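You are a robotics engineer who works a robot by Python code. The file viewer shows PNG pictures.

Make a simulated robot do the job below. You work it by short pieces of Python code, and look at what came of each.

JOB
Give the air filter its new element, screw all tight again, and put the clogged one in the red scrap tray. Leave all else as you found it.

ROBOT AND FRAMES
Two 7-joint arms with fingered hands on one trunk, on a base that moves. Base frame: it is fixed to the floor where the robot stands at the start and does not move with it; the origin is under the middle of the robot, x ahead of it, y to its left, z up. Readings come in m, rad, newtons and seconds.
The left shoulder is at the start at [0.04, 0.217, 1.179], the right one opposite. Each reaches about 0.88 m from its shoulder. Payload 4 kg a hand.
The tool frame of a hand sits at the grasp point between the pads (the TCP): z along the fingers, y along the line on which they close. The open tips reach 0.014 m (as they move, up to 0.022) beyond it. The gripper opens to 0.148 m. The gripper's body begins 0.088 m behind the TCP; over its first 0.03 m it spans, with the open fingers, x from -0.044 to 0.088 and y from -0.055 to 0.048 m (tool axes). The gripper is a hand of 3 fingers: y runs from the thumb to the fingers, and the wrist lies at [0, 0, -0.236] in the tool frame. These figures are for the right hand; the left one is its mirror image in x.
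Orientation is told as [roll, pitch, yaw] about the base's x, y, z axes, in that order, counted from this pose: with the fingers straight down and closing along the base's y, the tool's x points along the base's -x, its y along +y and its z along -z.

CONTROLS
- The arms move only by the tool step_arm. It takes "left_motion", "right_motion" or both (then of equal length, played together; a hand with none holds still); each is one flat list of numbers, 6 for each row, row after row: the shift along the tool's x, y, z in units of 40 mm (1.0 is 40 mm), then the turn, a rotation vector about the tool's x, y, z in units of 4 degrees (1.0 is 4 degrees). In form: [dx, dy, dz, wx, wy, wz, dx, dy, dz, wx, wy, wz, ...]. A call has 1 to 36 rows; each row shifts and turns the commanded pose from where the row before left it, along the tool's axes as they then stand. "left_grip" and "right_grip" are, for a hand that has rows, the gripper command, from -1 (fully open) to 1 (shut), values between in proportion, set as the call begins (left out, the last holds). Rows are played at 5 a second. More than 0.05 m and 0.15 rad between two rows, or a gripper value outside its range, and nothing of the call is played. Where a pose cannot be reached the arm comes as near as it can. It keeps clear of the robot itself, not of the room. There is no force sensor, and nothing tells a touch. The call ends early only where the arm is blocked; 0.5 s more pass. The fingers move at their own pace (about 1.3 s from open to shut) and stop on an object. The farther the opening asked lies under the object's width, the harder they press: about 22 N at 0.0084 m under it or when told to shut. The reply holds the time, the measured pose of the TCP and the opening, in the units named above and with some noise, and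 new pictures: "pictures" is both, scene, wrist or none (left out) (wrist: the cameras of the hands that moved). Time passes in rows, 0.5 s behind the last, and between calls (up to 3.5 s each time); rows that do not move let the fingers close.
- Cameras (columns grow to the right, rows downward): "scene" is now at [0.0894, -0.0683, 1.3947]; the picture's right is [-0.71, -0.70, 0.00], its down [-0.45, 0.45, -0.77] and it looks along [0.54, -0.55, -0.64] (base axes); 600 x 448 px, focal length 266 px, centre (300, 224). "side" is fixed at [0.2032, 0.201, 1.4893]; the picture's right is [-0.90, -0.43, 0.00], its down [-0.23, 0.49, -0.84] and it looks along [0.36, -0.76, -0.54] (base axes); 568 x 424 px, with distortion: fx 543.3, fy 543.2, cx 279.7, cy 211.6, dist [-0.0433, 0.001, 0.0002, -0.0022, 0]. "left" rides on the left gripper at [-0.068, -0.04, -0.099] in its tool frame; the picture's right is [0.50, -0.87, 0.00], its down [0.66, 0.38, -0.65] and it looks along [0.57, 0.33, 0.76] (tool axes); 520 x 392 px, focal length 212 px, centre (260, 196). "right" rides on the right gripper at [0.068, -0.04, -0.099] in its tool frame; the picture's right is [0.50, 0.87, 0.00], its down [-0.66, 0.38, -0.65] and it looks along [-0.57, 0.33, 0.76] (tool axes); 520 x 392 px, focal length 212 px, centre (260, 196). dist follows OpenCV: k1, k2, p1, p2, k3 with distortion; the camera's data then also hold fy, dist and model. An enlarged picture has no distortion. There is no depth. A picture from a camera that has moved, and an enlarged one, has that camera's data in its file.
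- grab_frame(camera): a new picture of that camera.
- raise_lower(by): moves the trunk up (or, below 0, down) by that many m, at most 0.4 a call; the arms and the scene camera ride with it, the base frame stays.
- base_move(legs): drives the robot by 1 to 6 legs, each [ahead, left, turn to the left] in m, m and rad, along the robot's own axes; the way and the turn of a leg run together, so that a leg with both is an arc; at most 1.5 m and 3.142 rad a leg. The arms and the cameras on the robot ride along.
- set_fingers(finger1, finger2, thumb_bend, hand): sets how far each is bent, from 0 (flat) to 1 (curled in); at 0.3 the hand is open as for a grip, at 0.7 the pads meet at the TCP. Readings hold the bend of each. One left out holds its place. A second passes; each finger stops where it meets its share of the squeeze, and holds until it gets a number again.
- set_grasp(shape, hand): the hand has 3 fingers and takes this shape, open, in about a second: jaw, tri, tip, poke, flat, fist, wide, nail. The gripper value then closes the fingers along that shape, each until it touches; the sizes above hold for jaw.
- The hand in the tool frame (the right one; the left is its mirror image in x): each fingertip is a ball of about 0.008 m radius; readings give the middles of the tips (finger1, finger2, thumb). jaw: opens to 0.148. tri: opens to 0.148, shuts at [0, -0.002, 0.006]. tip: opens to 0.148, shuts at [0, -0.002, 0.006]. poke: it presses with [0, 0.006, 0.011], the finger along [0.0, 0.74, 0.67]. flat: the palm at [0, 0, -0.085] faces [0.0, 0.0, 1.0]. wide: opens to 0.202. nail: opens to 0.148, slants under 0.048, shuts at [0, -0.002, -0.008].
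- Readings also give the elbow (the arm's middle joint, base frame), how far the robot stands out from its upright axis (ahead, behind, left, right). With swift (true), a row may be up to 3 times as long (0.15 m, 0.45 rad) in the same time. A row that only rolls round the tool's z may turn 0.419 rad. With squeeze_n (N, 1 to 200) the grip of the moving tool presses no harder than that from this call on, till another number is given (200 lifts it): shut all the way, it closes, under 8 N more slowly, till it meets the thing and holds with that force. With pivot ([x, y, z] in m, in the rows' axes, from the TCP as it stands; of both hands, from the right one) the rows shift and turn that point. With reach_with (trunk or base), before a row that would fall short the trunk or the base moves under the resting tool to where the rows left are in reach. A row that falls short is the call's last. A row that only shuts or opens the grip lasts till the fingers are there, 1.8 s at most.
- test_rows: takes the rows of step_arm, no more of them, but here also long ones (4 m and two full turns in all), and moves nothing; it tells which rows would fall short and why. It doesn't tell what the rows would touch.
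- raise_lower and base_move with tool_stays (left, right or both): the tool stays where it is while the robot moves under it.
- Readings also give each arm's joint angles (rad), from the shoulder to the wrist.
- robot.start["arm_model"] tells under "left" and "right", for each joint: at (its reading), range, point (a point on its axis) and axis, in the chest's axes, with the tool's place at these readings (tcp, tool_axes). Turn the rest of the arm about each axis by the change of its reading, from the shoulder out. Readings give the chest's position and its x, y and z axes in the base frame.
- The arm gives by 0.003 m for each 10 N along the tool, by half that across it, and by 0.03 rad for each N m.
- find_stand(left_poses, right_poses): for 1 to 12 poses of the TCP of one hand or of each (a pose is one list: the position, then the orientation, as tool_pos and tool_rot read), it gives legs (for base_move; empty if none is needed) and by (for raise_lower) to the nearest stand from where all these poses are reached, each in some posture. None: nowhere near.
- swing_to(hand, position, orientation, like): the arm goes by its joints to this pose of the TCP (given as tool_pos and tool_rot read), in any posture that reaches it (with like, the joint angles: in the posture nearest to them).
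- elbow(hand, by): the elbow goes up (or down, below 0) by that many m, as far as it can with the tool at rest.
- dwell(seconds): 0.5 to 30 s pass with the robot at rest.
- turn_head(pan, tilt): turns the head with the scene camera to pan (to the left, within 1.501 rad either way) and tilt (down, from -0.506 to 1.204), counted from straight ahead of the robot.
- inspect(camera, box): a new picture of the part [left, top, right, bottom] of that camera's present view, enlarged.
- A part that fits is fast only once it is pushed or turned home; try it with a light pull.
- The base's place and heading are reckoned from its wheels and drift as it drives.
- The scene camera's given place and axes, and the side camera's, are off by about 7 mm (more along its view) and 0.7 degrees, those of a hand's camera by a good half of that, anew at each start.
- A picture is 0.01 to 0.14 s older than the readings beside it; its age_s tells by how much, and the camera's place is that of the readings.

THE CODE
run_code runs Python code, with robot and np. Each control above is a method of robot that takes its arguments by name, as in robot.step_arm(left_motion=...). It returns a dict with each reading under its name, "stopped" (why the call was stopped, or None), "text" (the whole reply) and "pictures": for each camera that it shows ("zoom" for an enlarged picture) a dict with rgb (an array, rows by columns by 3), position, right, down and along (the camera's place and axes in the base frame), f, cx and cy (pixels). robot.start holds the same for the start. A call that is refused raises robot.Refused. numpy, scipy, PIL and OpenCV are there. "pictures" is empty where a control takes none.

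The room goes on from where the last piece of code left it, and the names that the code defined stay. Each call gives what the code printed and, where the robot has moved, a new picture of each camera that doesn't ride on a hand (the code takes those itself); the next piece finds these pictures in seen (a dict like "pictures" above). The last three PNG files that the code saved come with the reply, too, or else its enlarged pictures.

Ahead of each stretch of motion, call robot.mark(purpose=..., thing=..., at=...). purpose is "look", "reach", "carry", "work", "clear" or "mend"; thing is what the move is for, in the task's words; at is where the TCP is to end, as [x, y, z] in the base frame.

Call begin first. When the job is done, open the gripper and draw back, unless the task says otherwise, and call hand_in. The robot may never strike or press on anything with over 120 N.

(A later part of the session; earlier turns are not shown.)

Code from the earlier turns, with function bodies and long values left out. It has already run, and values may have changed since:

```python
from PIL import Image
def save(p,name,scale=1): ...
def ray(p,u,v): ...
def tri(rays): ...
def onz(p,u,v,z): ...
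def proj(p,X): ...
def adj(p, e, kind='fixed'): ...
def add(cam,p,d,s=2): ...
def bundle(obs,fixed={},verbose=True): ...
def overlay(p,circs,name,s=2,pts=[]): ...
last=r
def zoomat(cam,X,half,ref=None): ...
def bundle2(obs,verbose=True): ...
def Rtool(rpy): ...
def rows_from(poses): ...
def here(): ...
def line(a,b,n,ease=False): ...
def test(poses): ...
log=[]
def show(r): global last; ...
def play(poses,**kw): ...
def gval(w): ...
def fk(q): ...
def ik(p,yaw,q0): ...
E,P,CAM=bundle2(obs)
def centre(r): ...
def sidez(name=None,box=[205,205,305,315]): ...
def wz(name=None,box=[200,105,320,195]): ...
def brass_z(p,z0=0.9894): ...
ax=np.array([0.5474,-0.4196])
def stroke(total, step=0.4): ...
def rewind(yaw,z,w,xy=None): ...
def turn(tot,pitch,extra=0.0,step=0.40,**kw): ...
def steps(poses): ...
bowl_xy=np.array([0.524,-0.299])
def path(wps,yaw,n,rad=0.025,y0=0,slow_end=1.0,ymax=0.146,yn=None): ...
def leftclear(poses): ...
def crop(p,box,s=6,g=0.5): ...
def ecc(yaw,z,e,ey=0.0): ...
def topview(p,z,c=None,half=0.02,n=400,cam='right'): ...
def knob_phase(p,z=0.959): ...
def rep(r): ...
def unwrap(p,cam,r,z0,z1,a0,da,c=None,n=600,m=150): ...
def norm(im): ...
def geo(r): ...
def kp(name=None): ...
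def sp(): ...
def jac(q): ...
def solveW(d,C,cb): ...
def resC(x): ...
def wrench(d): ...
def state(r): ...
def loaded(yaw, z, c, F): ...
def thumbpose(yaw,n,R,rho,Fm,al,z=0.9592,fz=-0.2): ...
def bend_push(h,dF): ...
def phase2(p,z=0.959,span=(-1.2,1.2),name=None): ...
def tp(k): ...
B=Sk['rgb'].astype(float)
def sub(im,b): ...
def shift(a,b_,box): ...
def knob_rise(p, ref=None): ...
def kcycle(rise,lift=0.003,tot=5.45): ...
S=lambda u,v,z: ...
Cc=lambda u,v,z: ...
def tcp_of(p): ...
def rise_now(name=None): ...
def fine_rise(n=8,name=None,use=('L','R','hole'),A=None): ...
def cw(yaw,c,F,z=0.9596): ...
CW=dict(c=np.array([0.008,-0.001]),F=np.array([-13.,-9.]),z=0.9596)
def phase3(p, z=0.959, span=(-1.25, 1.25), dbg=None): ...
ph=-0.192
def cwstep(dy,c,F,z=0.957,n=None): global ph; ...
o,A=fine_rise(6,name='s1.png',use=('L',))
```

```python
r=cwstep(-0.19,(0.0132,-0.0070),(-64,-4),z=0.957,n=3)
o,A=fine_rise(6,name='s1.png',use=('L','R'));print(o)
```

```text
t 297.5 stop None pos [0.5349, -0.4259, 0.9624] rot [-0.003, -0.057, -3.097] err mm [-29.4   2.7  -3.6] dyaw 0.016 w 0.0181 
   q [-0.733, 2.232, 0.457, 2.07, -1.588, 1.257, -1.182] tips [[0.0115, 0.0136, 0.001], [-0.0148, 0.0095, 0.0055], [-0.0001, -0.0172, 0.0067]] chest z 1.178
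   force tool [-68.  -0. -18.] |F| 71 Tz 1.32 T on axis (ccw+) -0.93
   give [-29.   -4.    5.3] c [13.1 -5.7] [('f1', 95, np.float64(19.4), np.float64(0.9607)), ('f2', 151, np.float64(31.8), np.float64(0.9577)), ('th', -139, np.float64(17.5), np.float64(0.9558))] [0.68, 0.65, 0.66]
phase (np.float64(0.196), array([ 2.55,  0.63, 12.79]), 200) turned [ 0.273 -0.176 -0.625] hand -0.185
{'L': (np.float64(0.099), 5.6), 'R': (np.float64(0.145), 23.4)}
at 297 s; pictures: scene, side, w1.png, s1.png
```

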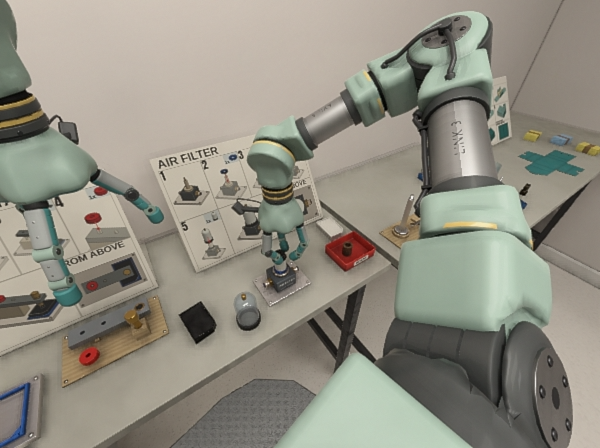

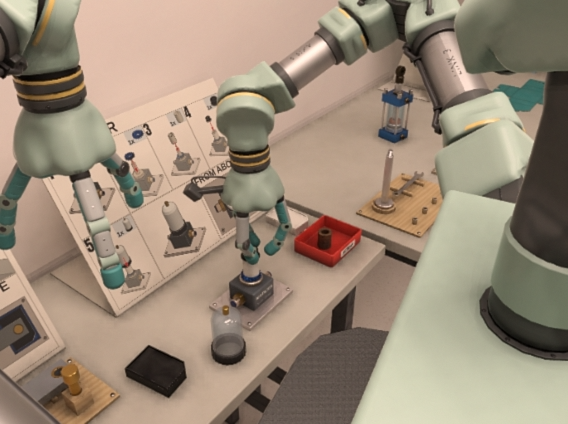

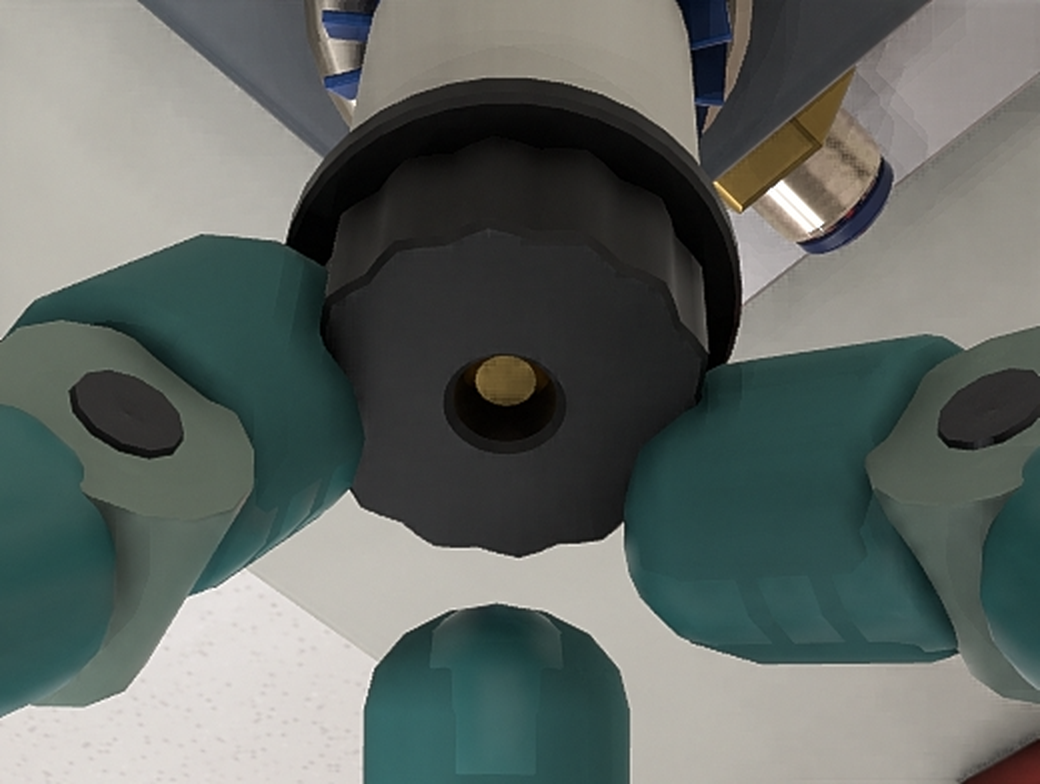

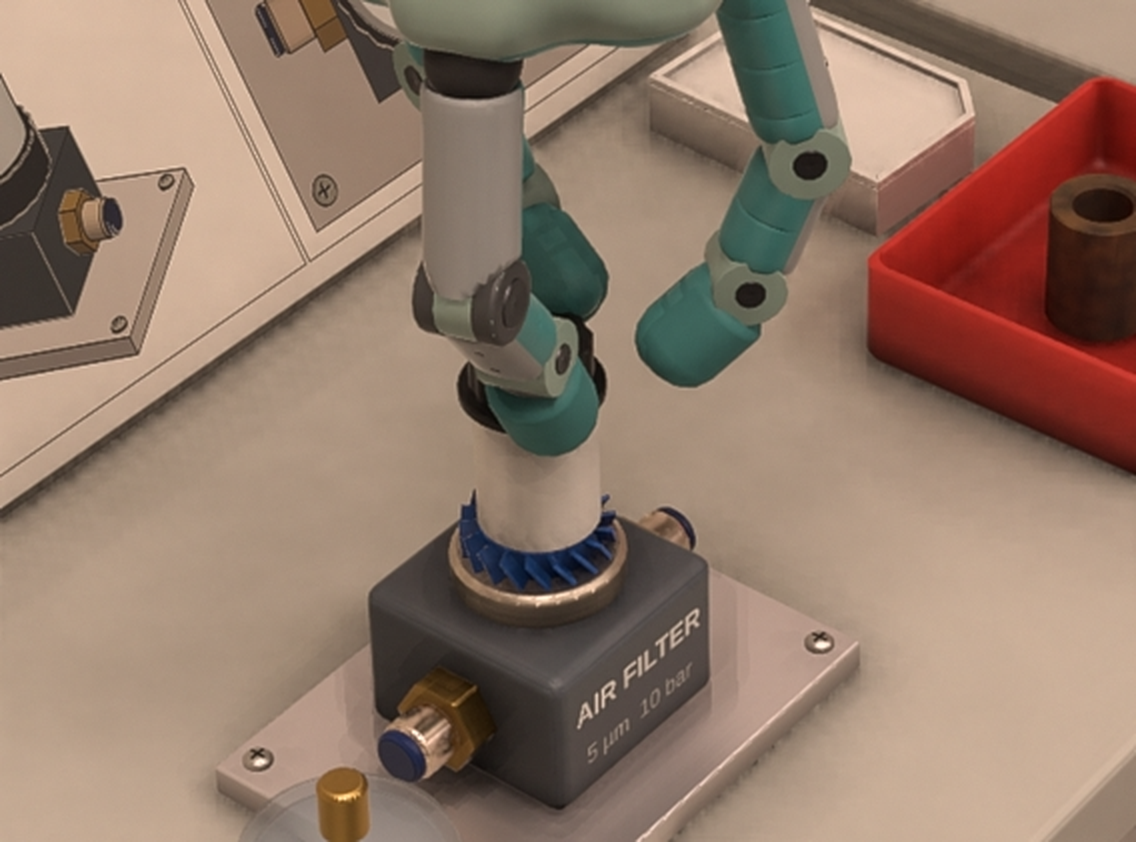

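```python
robot.mark(purpose='clear',thing='knob',at=[0.535,-0.424,0.96])
y=here()[3];tg=cw(y,(0.0135,-0.004),(-3,-7),0.9605);h=here()
r=play(line(h,tg,4,True));state(r)
pp=zoomat('right',[*ax,0.955],58);print(phase3(pp))
pb=zoomat('side',[*bowl_xy,0.9],50);pcb=zoomat('scene',[*bowl_xy,0.9],35)
for nm,cam,p in (('o_s.png','side',pb),('o_c.png','scene',pcb)):
    q=dict(CAM(cam,p));q['rgb']=p['rgb']
    overlay(q,[((0.5245,-0.2995),0.851,0.0265),((0.5245,-0.2995),0.866,0.0265),((0.5245,-0.2995),0.944,0.0045)],nm,2)
for h_,r_ in log:
    if r_['t']<55: print(r_['t'],np.round(h_,4),r_['right_grip_width'],r_['right_tool_pos'],r_['right_fingertips'])
```

```text
t 298.8 stop None pos [0.5331, -0.4243, 0.9621] rot [-0.005, -0.01, -3.113] err mm [-2.6  0.9  6.5] dyaw 0.0 w 0.0174 
   q [-0.677, 2.19, 0.428, 2.154, -1.656, 1.225, -1.089] tips [[0.0126, 0.0153, 0.0009], [-0.0148, 0.0095, 0.0055], [-0.0011, -0.0134, 0.0098]] chest z 1.1759
   force tool [-13.  -7. -14.] |F| 21 Tz 0.17 T on axis (ccw+) -0.01
   give [-2.6 -1.  -6.4] c [14.5 -4.3] [('f1', 96, np.float64(19.7), np.float64(0.961)), ('f2', 155, np.float64(32.4), np.float64(0.9567)), ('th', -150, np.float64(18.1), np.float64(0.9524))] [0.66, 0.65, 0.7]
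(np.float64(0.213), array([ 1.19, -0.53, 12.8 ]), 156)
5.4 [ 0.5509 -0.4196  1.02   -0.6   ] 0.0854 [0.5503, -0.4196, 1.0216] [[0.0431, 0.0249, 0.0061], [-0.0437, 0.0248, 0.0065], [-0.0003, -0.051, 0.0059]]
6.8 [ 0.5475 -0.4197  0.935  -0.6   ] 0.0854 [0.5467, -0.4207, 0.9366] [[0.0431, 0.0249, 0.0061], [-0.0437, 0.0248, 0.0065], [-0.0003, -0.051, 0.0059]]
9.0 [ 0.5475 -0.4197  0.935  -0.6   ] 0.0409 [0.5467, -0.421, 0.9361] [[0.0254, 0.0139, 0.0057], [-0.0246, 0.0153, 0.0055], [-0.0003, -0.0276, 0.0056]]
11.6 [ 0.5475 -0.4197  0.9354  0.9   ] 0.0414 [0.5475, -0.4206, 0.9367] [[0.0252, 0.0128, 0.0045], [-0.025, 0.0136, 0.0062], [-0.0003, -0.0276, 0.0056]]
14.4 [ 0.5475 -0.4197  0.9378  4.9   ] 0.0413 [0.5461, -0.42, 0.9384] [[0.0258, 0.0135, 0.0054], [-0.025, 0.0136, 0.0062], [-0.0003, -0.0276, 0.0056]]
19.6 [ 0.5474 -0.4196  0.9366 -0.6   ] 0.0631 [0.5453, -0.4205, 0.9379] [[0.0348, 0.0207, 0.0062], [-0.0343, 0.0199, 0.0062], [0.0001, -0.0402, 0.0063]]
21.0 [ 0.5474 -0.4196  0.9366 -0.6   ] 0.0416 [0.5451, -0.4206, 0.9378] [[0.0237, 0.0136, 0.0053], [-0.0239, 0.0145, 0.0053], [0.0002, -0.0281, 0.0061]]
24.5 [ 0.5474 -0.4196  0.9394  4.9   ] 0.0408 [0.5472, -0.4195, 0.939] [[0.0237, 0.0136, 0.0053], [-0.0247, 0.0144, 0.0058], [0.0002, -0.0281, 0.0061]]
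29.0 [ 0.5474 -0.4196  0.9383 -0.6   ] 0.0632 [0.5478, -0.4211, 0.9406] [[0.0332, 0.0199, 0.0059], [-0.0347, 0.0191, 0.0059], [0.0007, -0.0398, 0.0069]]
30.9 [ 0.5474 -0.4196  0.9383 -0.6   ] 0.0417 [0.5473, -0.421, 0.9395] [[0.0255, 0.0147, 0.0051], [-0.0224, 0.0139, 0.0063], [-0.0002, -0.027, 0.0044]]
34.4 [ 0.5474 -0.4196  0.9416  4.9   ] 0.0415 [0.5474, -0.4206, 0.9422] [[0.0244, 0.0145, 0.0047], [-0.0241, 0.014, 0.0053], [-0.0004, -0.0284, 0.0056]]
39.6 [ 0.5474 -0.4196  0.94   -0.6   ] 0.0642 [0.547, -0.4184, 0.9415] [[0.0342, 0.0194, 0.0061], [-0.0337, 0.0205, 0.0065], [-0.0005, -0.0396, 0.0055]]
41.0 [ 0.5474 -0.4196  0.94   -0.6   ] 0.0437 [0.5472, -0.4183, 0.9412] [[0.0245, 0.0139, 0.0052], [-0.0236, 0.0142, 0.0063], [0.0008, -0.03, 0.005]]
44.5 [ 0.5474 -0.4196  0.9433  4.9   ] 0.043 [0.5488, -0.4205, 0.9433] [[0.0245, 0.0139, 0.0052], [-0.0236, 0.015, 0.0065], [-0.0002, -0.0292, 0.0048]]
45.3 [ 0.5474 -0.4196  0.9463  4.9   ] 0.043 [0.5483, -0.4196, 0.9473] [[0.0245, 0.0139, 0.0052], [-0.0236, 0.015, 0.0065], [-0.0002, -0.0292, 0.0048]]
49.4 [ 0.524 -0.299  0.891  2.71 ] 0.0431 [0.5237, -0.3009, 0.8909] [[0.0245, 0.0139, 0.0052], [-0.0231, 0.0151, 0.0048], [-0.0005, -0.028, 0.0048]]
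50.6 [ 0.524 -0.299  0.891  2.71 ] 0.0611 [0.5236, -0.3005, 0.891] [[0.0328, 0.0202, 0.0061], [-0.0335, 0.0197, 0.0062], [0.0001, -0.0395, 0.0062]]
54.7 [ 0.5474 -0.4196  0.988   0.1   ] 0.0609 [0.5471, -0.42, 0.9873] [[0.0328, 0.0191, 0.006], [-0.0335, 0.0197, 0.0062], [0.0001, -0.0395, 0.0062]]
at 299 s; pictures: scene, side, o_s.png, o_c.png
```

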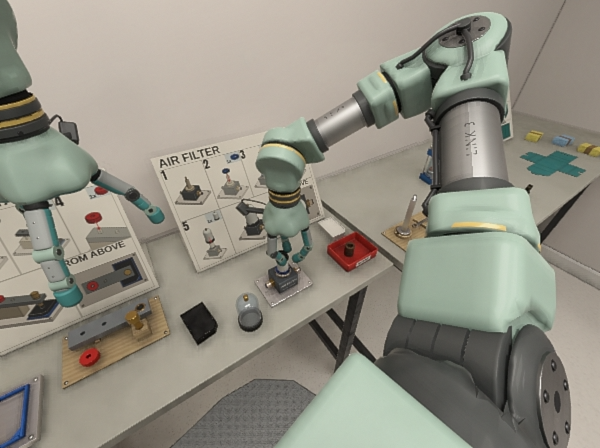

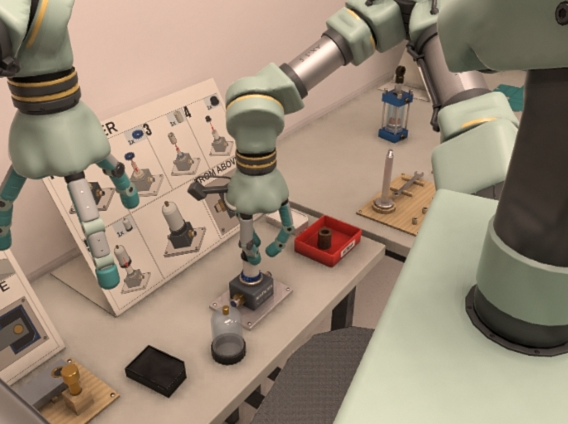

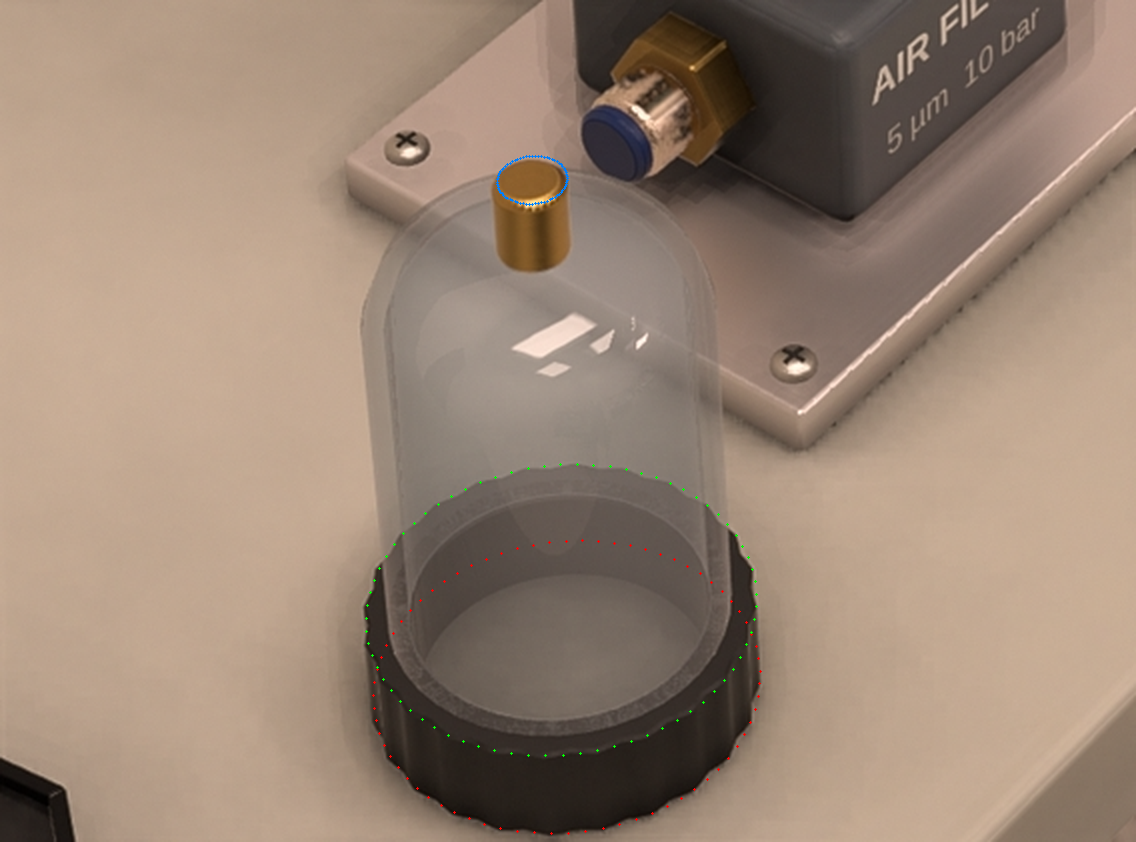

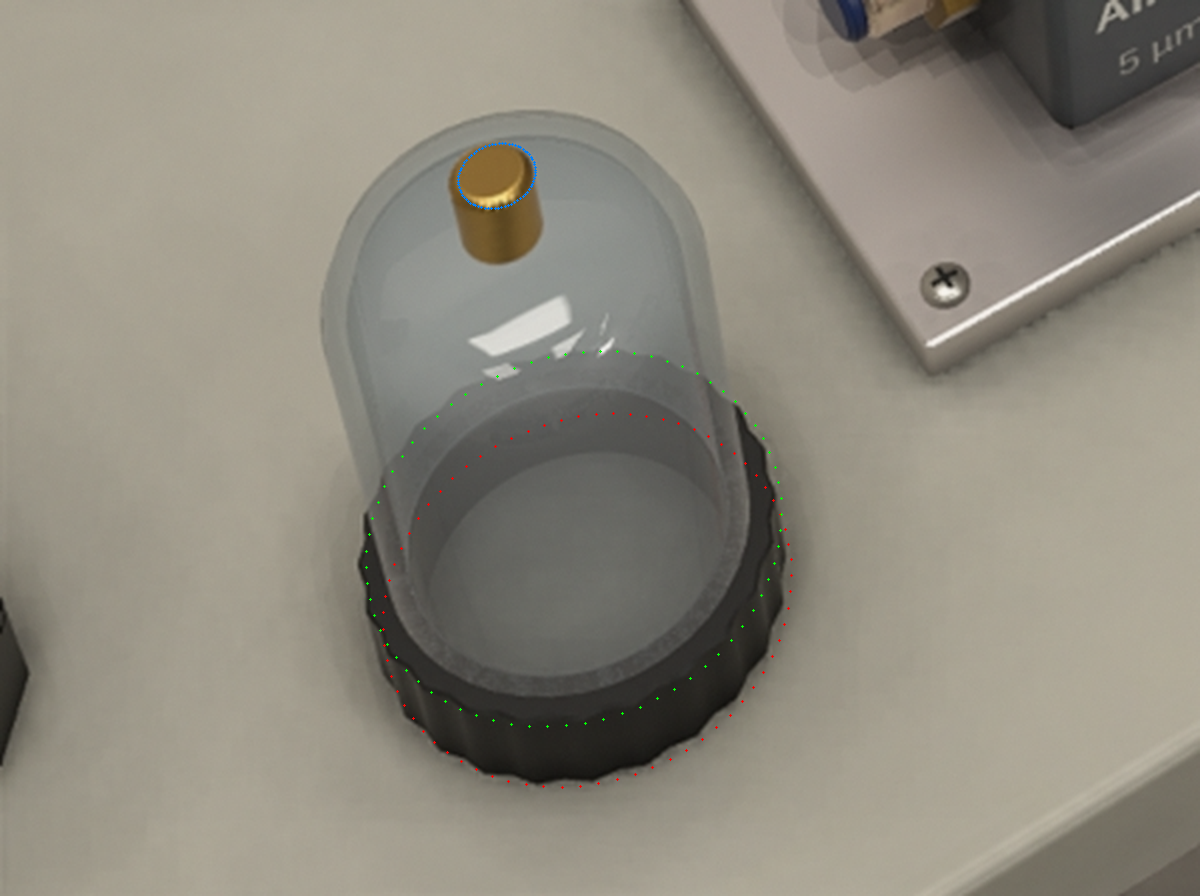

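```python
h=here()
r=play([h+[0.001,0.001,0.002,0],h+[0.001,0.004,0.012,0.12],h+[0.0,0.011,0.026,0.26],h+[-0.001,0.02,0.036,0.40]],right_grip=gval(0.068))
o,A=fine_rise(10,name='s1.png');print(o)
print(shift(A,B,(222,255,300,300)))
b=(215,140,320,240);out=np.hstack([sub(B,b),sub(A,b)]);out=(255*(out/255)**0.6).astype(np.uint8)
Image.fromarray(out).resize((out.shape[1]*6,out.shape[0]*6),Image.BICUBIC).save('cmp.png')
```

```text
t 300.2 stop None pos [0.5338, -0.4068, 0.9956] rot [0.001, -0.002, -2.715] err mm [-0.9 -1.6  4. ] dyaw -0.002 w 0.071 
   q [-0.62, 2.232, 0.476, 2.178, -1.606, 1.278, -1.47] tips [[0.0411, 0.0237, 0.0062], [-0.0356, 0.0214, 0.0057], [0.0002, -0.0422, 0.0057]] chest z 1.1779
{'L': (np.float64(0.017), 4.7), 'R': (np.float64(0.02), 22.8), 'hole': (np.float64(2.447), 14.1)}
[  1.71 -20.53  -0.34  92.16]
at 300 s; pictures: scene, side, s1.png, cmp.png
```

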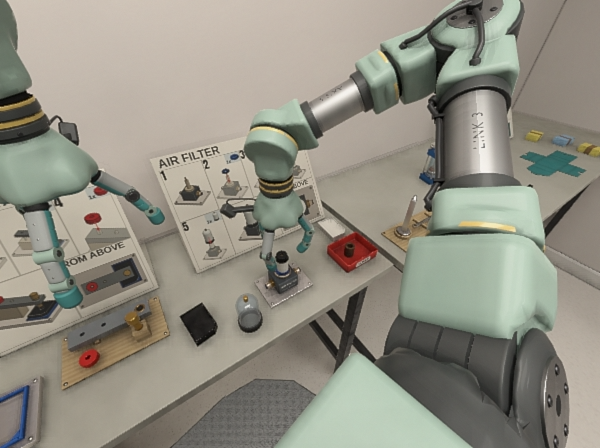

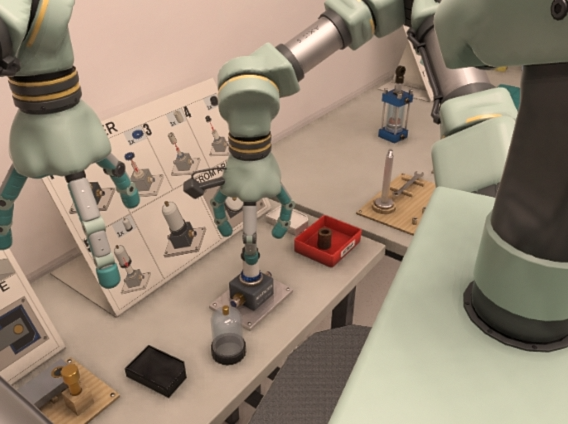

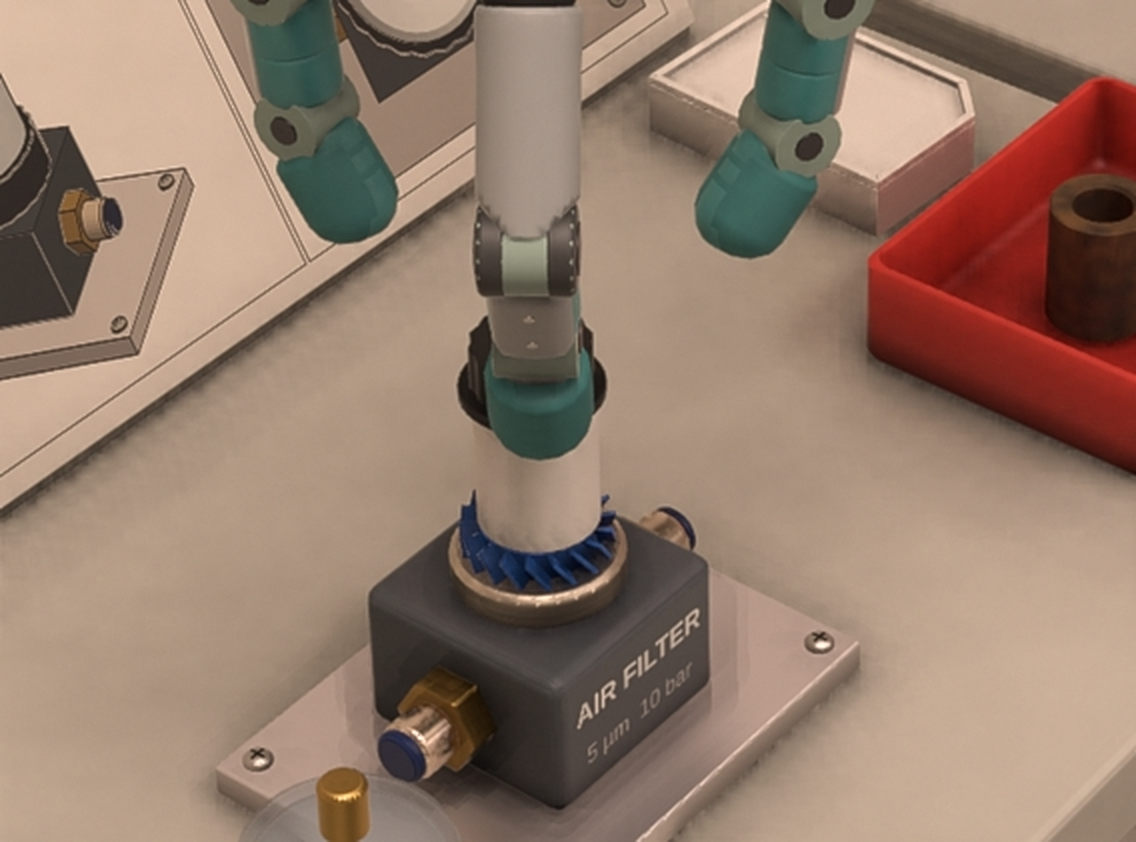

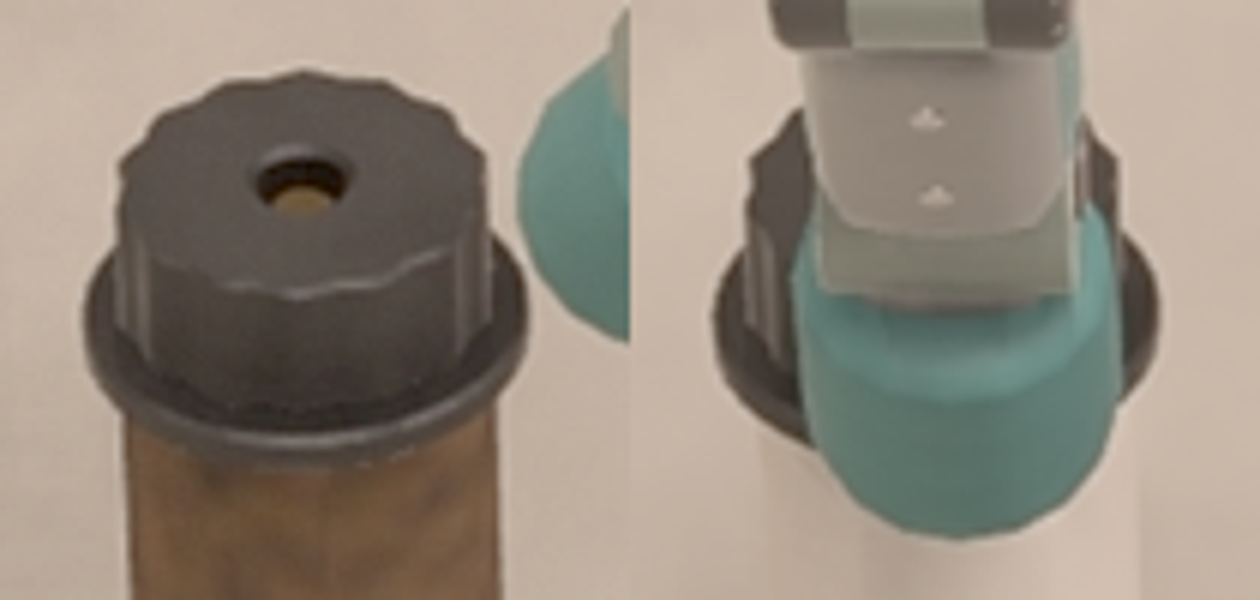

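```python
robot.mark(purpose='reach',thing='bowl',at=[0.5245,-0.2995,0.89])
bt=np.array([0.5255,-0.2990])
poses=path([[*bt,0.992],[*bt,0.8875]],4.8,14,rad=0.045,yn=10)
print(np.round(poses,3),leftclear(poses));test(poses)
r=play(poses)
```

```text
[[ 0.534 -0.4    0.992  3.693]
 [ 0.533 -0.391  0.992  3.816]
 [ 0.532 -0.379  0.992  3.939]
 [ 0.531 -0.364  0.992  4.062]
 [ 0.53  -0.346  0.992  4.185]
 [ 0.528 -0.328  0.99   4.308]
 [ 0.527 -0.311  0.981  4.431]
 [ 0.526 -0.301  0.965  4.554]
 [ 0.526 -0.299  0.947  4.677]
 [ 0.526 -0.299  0.929  4.8  ]
 [ 0.526 -0.299  0.914  4.8  ]
 [ 0.526 -0.299  0.902  4.8  ]
 [ 0.526 -0.299  0.893  4.8  ]
 [ 0.526 -0.299  0.888  4.8  ]] 0.091
every row is in reach
right fingertips at the last pose, as now bent (base frame): [[0.546, -0.257, 0.884], [0.549, -0.334, 0.884], [0.483, -0.304, 0.884]]
t 303.6 stop None pos [0.5254, -0.3016, 0.8893] rot [-0.001, -0.001, -1.488] err mm [-0.1 -2.6  1.8] dyaw -0.005 w 0.0685 
   q [-1.03, 2.524, 0.609, 2.269, -1.859, 0.967, -2.033] tips [[0.0364, 0.0208, 0.0058], [-0.0356, 0.0214, 0.0057], [0.0002, -0.0422, 0.0057]] chest z 1.1779
at 304 s; pictures: scene, side
```

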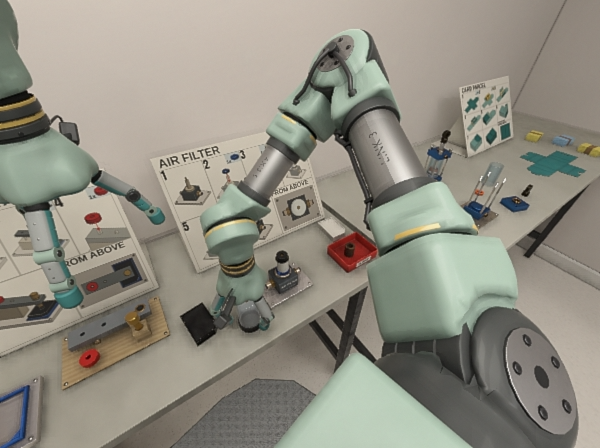

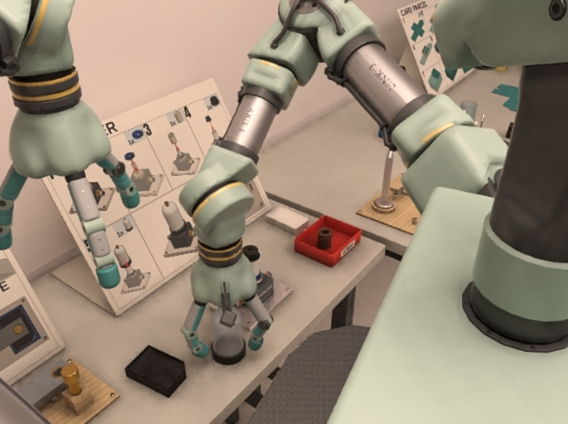

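```python
p2=robot.inspect(camera='right',box=[160,110,360,260])['pictures']['zoom'];save(p2,'w1.png',2)
p1=zoomat('side',[*bowl_xy,0.9],70);save(p1,'s1.png',2)
print(np.round(tcp_of(p2)[0],4))
```

```text
[ 0.5265 -0.2998  0.8887]
at 304 s; pictures: w1.png, s1.png
```

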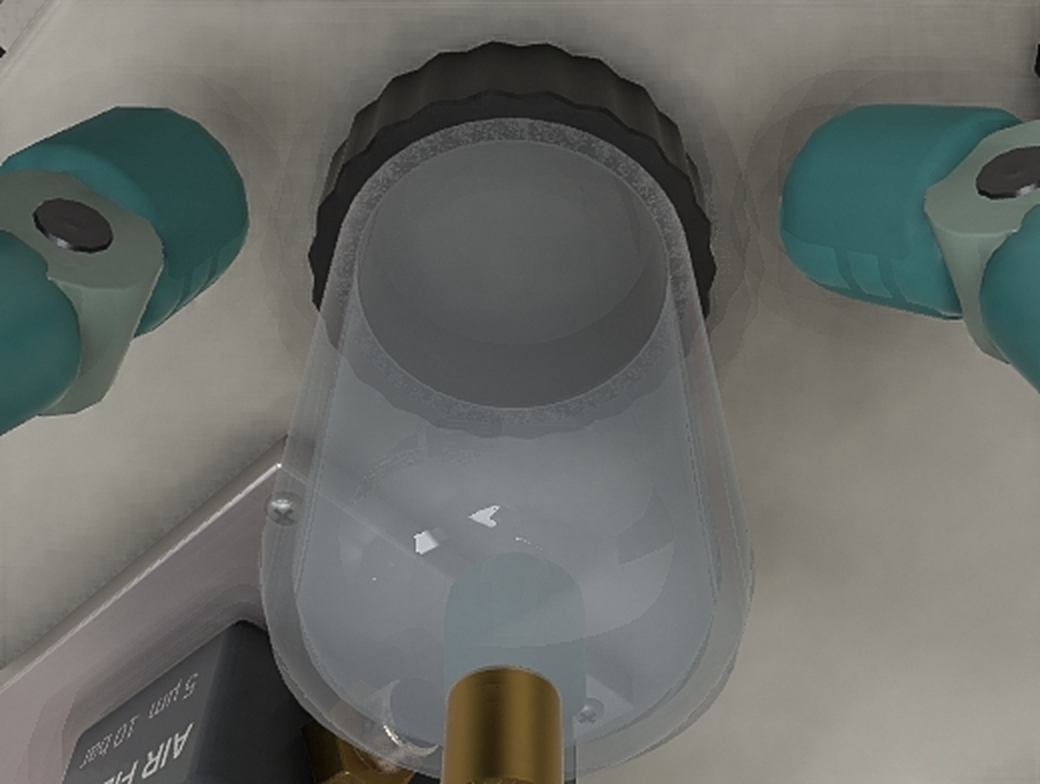

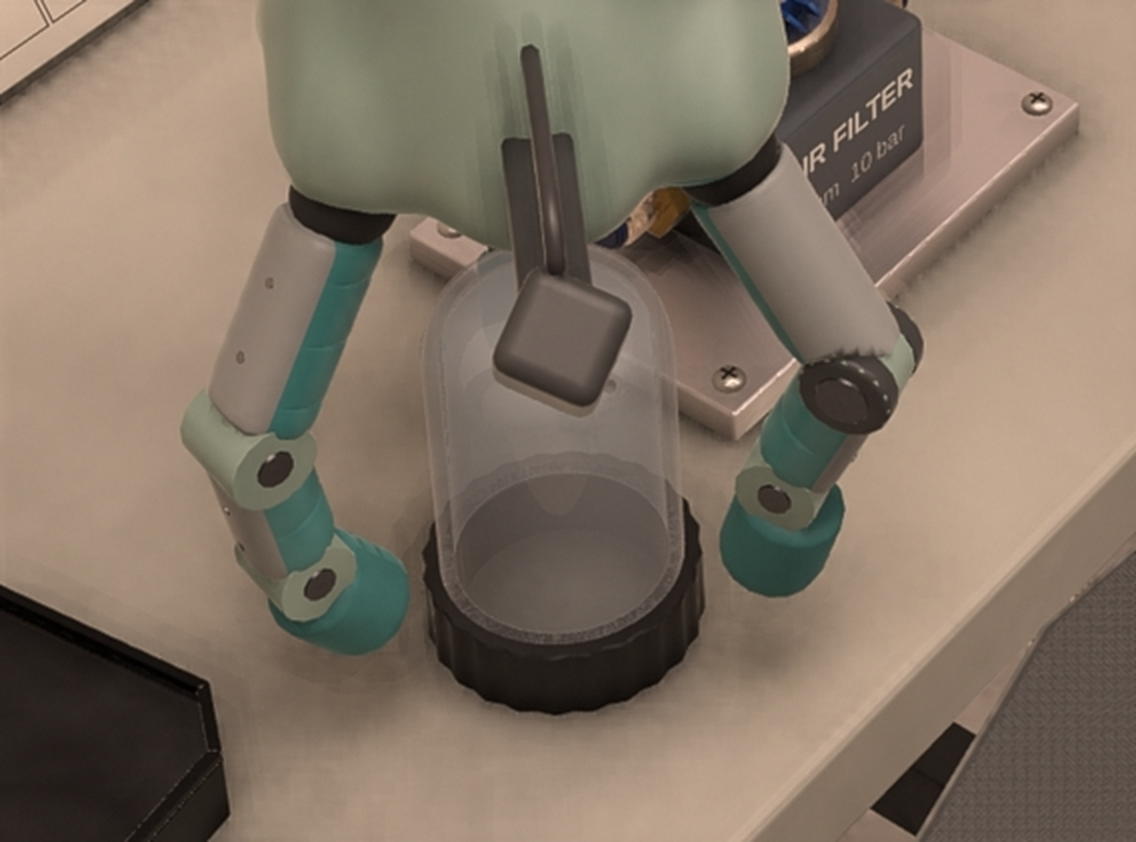

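```python
e=here()+[-0.0005,0,0,0]
r=play([e],right_grip=1,squeeze_n=18);print(centre(r))
```

```text
t 305.2 stop None pos [0.5257, -0.3016, 0.8888] rot [-0.001, -0.001, -1.488] err mm [ 0.7 -2.6  1.3] dyaw -0.005 w 0.0401 
   q [-1.031, 2.525, 0.609, 2.267, -1.859, 0.967, -2.032] tips [[0.0249, 0.0143, 0.0048], [-0.0253, 0.0146, 0.005], [-0.0005, -0.0251, 0.0057]] chest z 1.1779
(array([ 0.5283, -0.3017,  0.8836]), array([-0.0003,  0.0026,  0.0052]), np.float64(0.019740358911912923))
at 305 s; pictures: scene, side
```

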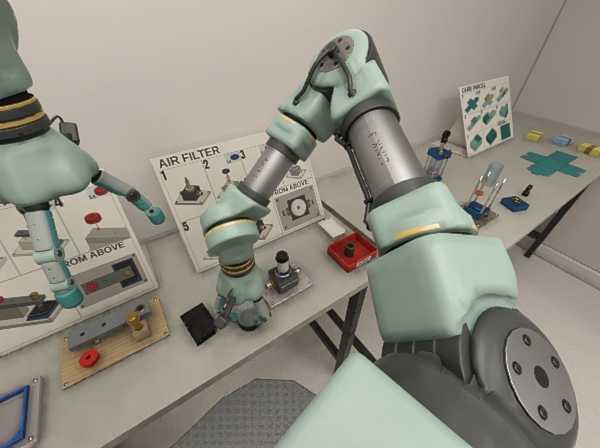

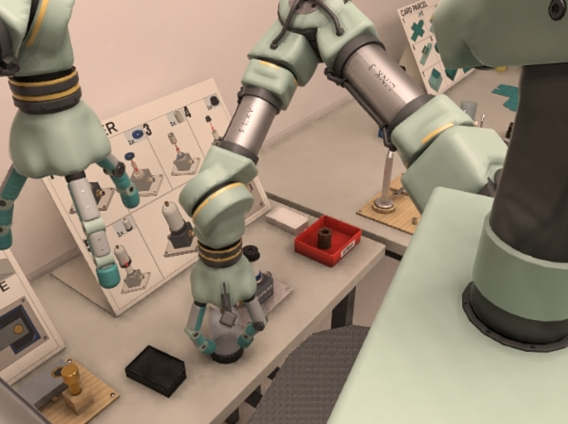

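```python
pb0=robot.inspect(camera='right',box=[160,110,360,260])['pictures']['zoom'];save(pb0,'w0.png',2)
robot.mark(purpose='carry',thing='bowl',at=[*ax,0.941])
h=here();tg=ax+[0.0005,0.0]
poses=path([[*h[:2],0.985],[*(h[:2]+(tg-h[:2])*0.5),1.018],[*tg,1.016],[*tg,1.000]],4.85,16,rad=[0.04,0.03,0.014])
print(np.round(poses,3),leftclear(poses));test(poses)
```

```text
[[ 0.525 -0.299  0.892  4.803]
 [ 0.525 -0.299  0.901  4.806]
 [ 0.525 -0.299  0.913  4.809]
 [ 0.525 -0.299  0.928  4.812]
 [ 0.525 -0.299  0.945  4.816]
 [ 0.525 -0.301  0.964  4.819]
 [ 0.527 -0.308  0.982  4.822]
 [ 0.529 -0.322  0.997  4.825]
 [ 0.533 -0.339  1.007  4.828]
 [ 0.536 -0.357  1.013  4.831]
 [ 0.539 -0.375  1.017  4.834]
 [ 0.543 -0.392  1.017  4.837]
 [ 0.545 -0.406  1.016  4.841]
 [ 0.547 -0.417  1.013  4.844]
 [ 0.548 -0.42   1.005  4.847]
 [ 0.548 -0.42   1.     4.85 ]] 0.13
every row is in reach
right fingertips at the last pose, as now bent (base frame): [[0.559, -0.394, 0.998], [0.565, -0.444, 0.998], [0.522, -0.424, 0.998]]
at 305 s; pictures: scene, side, w0.png
```

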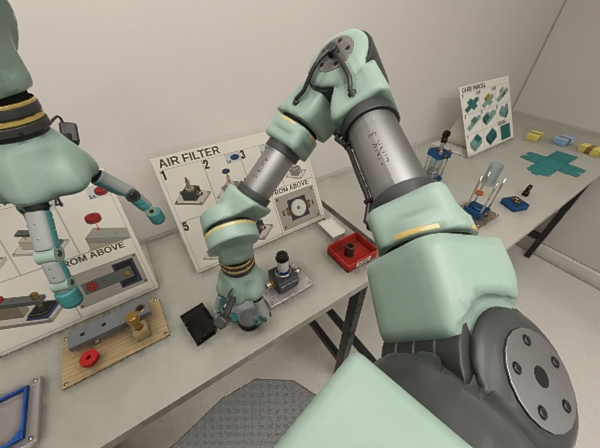

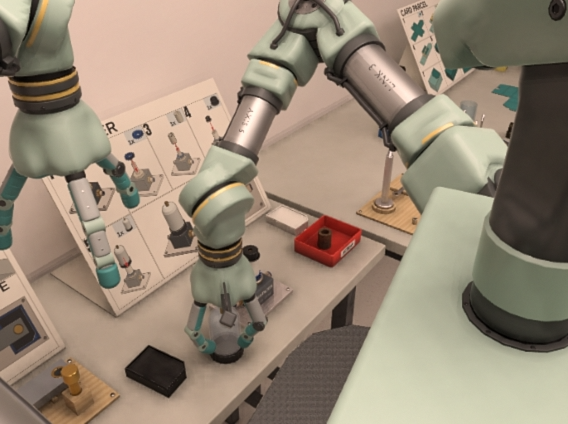

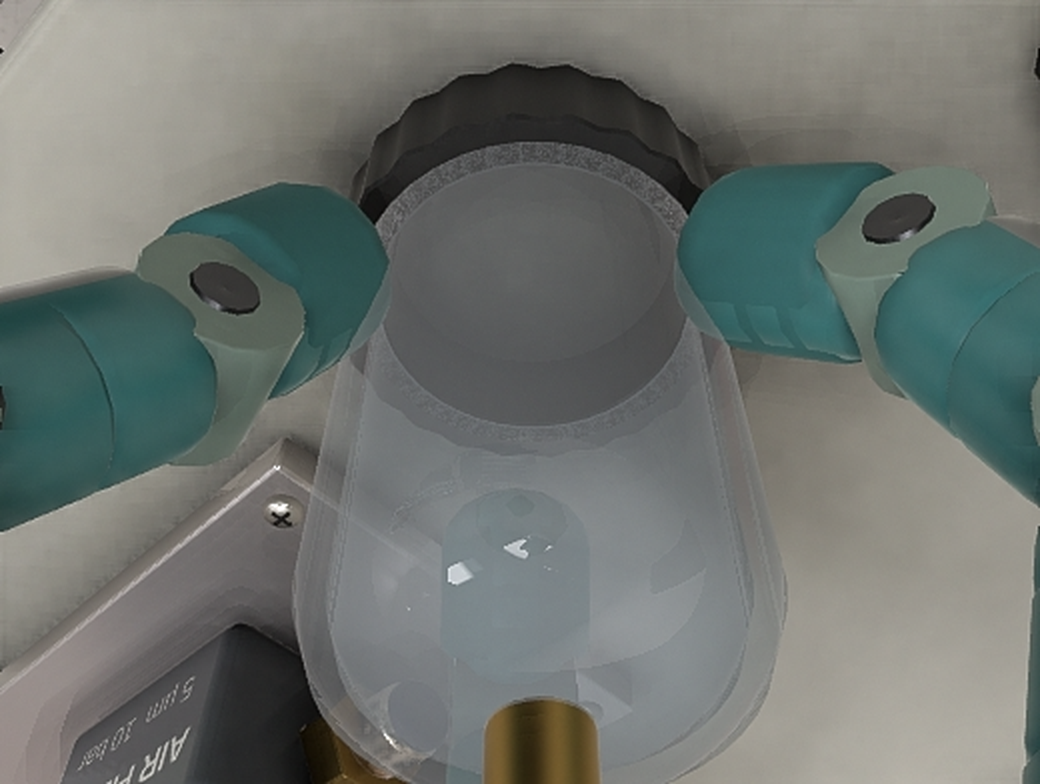

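```python
h=here();tg=ax+[-0.0025,0.0005]
poses=path([[*h[:2],0.985],[*(h[:2]+(tg-h[:2])*0.5),1.018],[*tg,1.016],[*tg,1.001]],4.85,16,rad=[0.04,0.03,0.014])
r=play(poses);print(centre(r))
```

```text
t 308.8 stop None pos [0.544, -0.4216, 1.0051] rot [-0.005, -0.001, -1.439] err mm [-0.9 -2.5  4.1] dyaw -0.006 w 0.0401 
   q [-0.614, 2.203, 0.494, 2.119, -1.604, 1.346, -2.838] tips [[0.0249, 0.0143, 0.0048], [-0.0253, 0.0146, 0.005], [-0.0005, -0.0251, 0.0057]] chest z 1.1798
(array([ 0.5466, -0.4215,  0.9999]), array([-0.0003,  0.0026,  0.0052]), np.float64(0.019740358911912923))
at 309 s; pictures: scene, side
```

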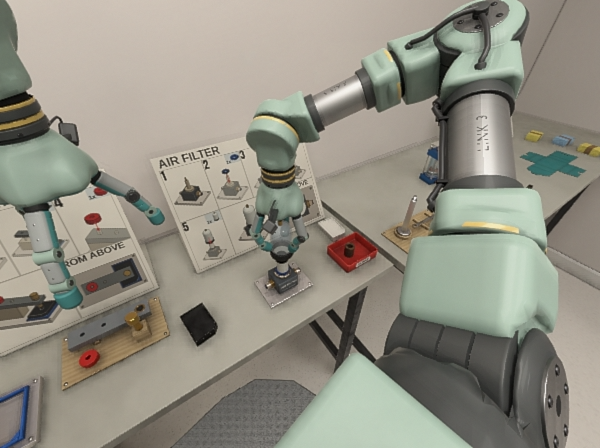

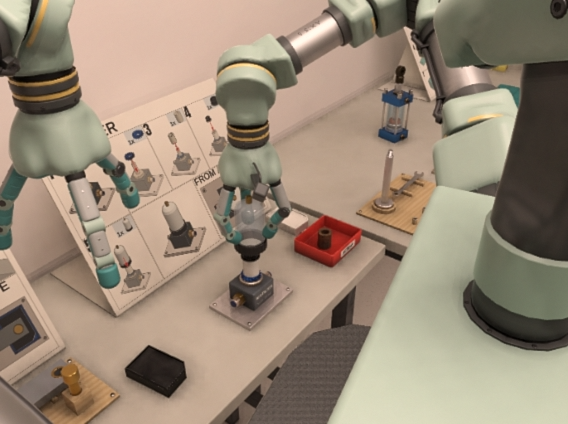

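```python
def bowl_views(zb,half=55):
    ps=zoomat('side',[*ax,zb],half);pc=zoomat('scene',[*ax,zb],half*0.75);pw=robot.inspect(camera='right',box=[160,80,360,230])['pictures']['zoom']
    for nm,cam,p in (('o_s.png','side',ps),('o_c.png','scene',pc),('o_w.png','right',pw)):
        q=dict(CAM(cam,p));q['rgb']=(255*(p['rgb']/255.)**0.8).astype(np.uint8)
        overlay(q,[(ax,0.903,0.0192),(ax,zb,0.0265),(ax,zb+0.015,0.0265),(ax,zb+0.093,0.0045)],nm,2)
    return ps,pc,pw
zb=last['right_tool_pos'][2]-0.0378;print(zb);V=bowl_views(zb)
```

```text
0.9673
at 309 s; pictures: o_s.png, o_c.png, o_w.png
```

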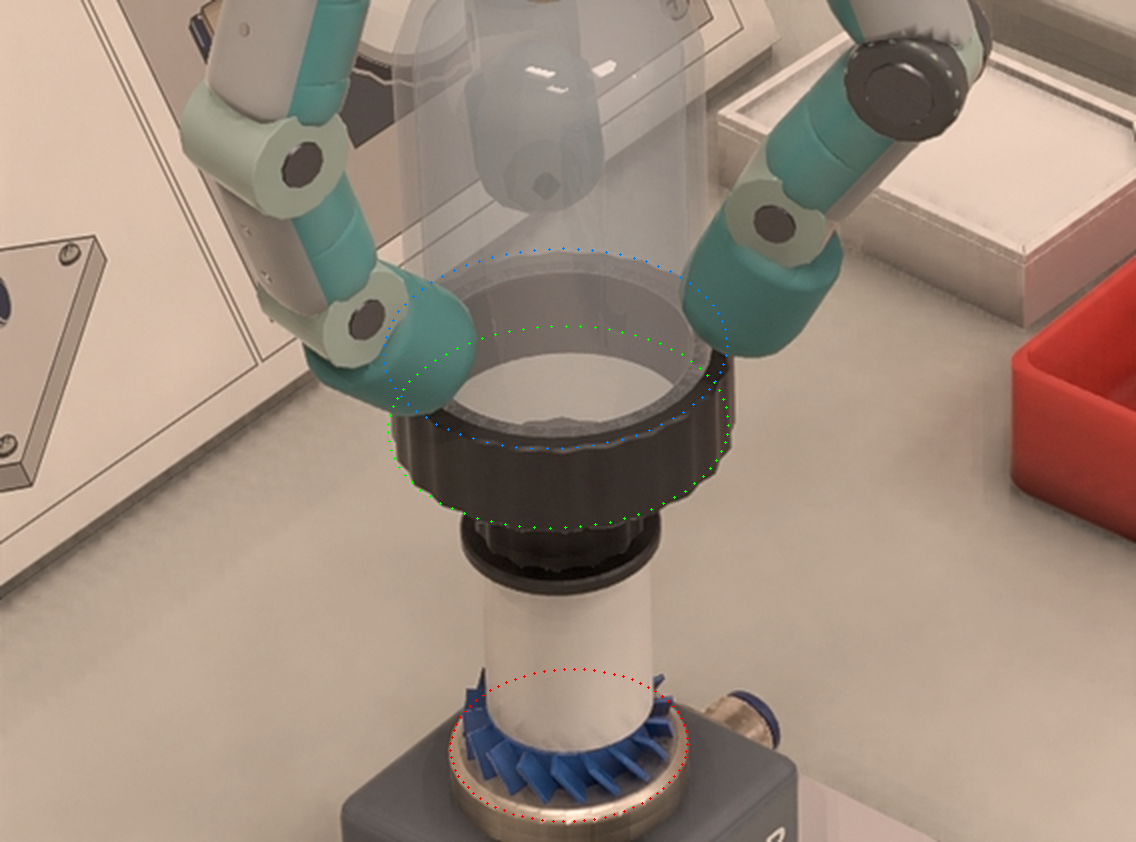

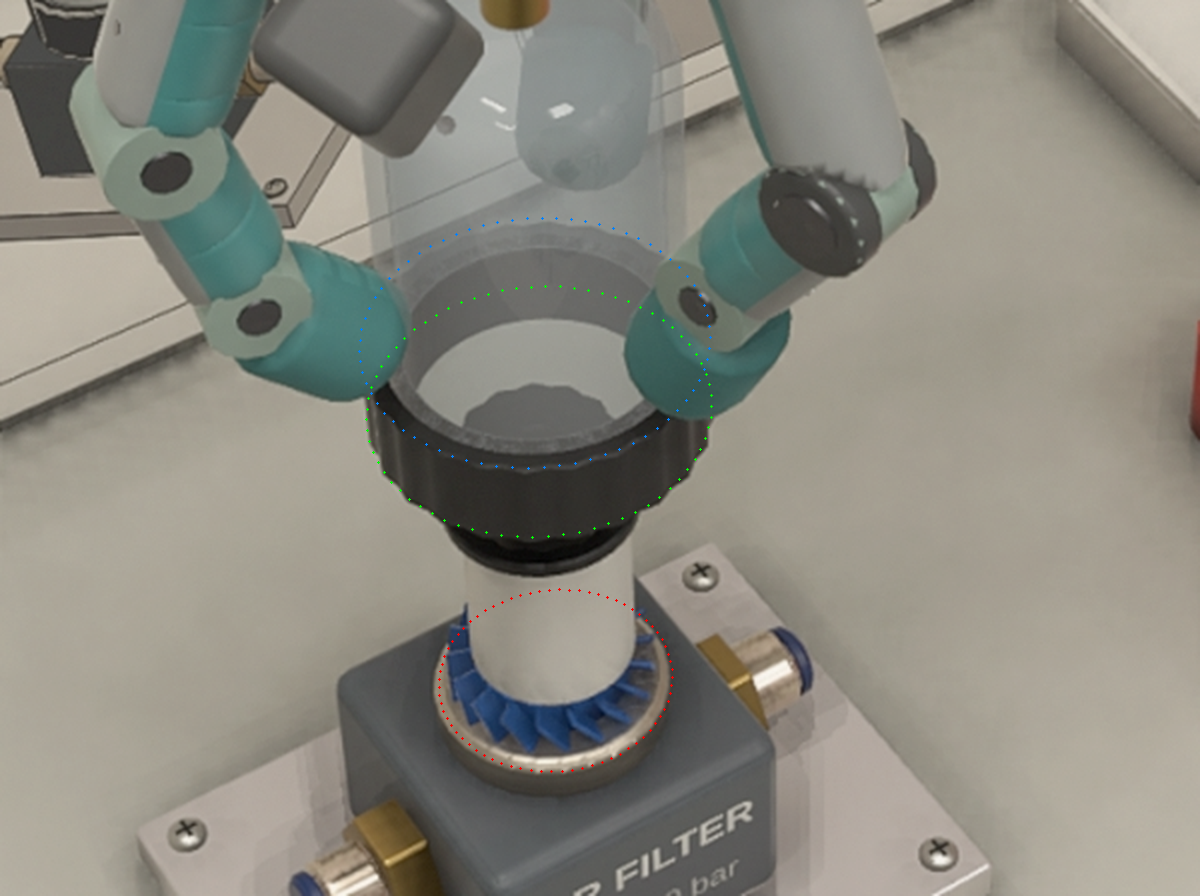

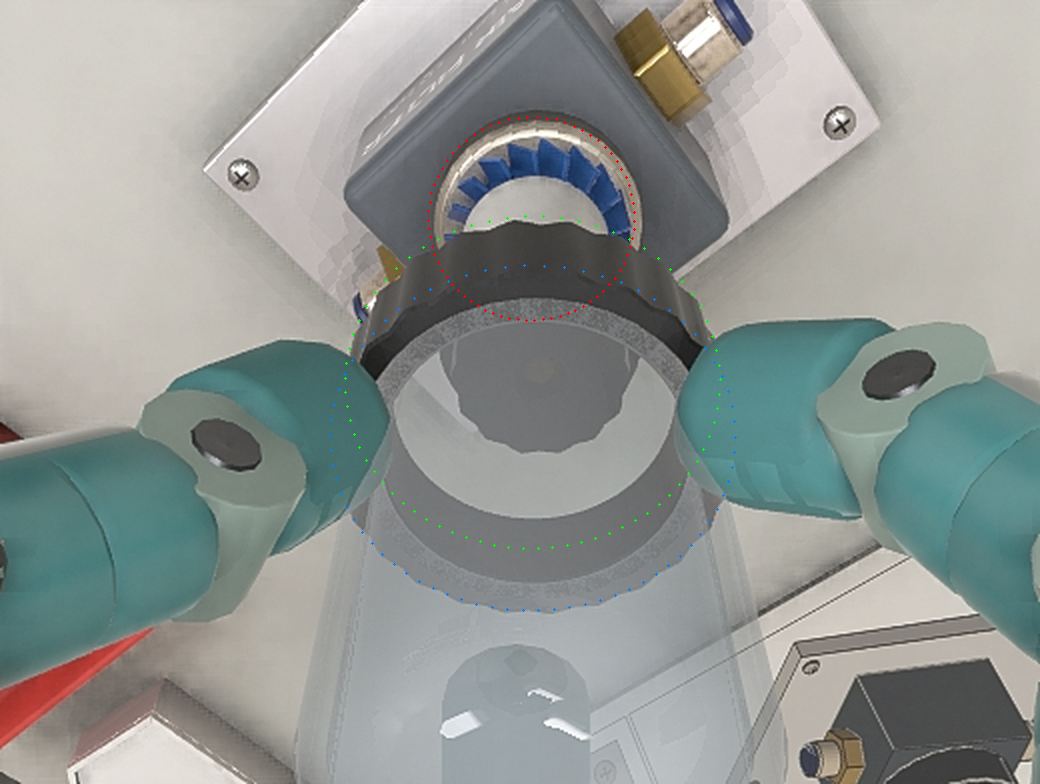

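```python
h=here();d=np.array([0.0006,0.0004,0,0])
r=play([h+d*min(1,k/0.01)+[0,0,-k,0] for k in (0.004,0.012,0.023,0.035,0.046,0.054,0.058)])
zb=last['right_tool_pos'][2]-0.0378;print(zb);V=bowl_views(zb)
```

```text
t 310.6 stop None pos [0.545, -0.4195, 0.9474] rot [-0.005, -0.002, -1.439] err mm [-0.5 -0.8  4.4] dyaw -0.006 w 0.0401 
   q [-0.768, 2.21, 0.478, 2.131, -1.693, 1.197, -2.712] tips [[0.0249, 0.0143, 0.0048], [-0.0253, 0.0146, 0.005], [-0.0005, -0.0251, 0.0057]] chest z 1.1798
0.9096
at 311 s; pictures: scene, side, o_s.png, o_c.png, o_w.png
```

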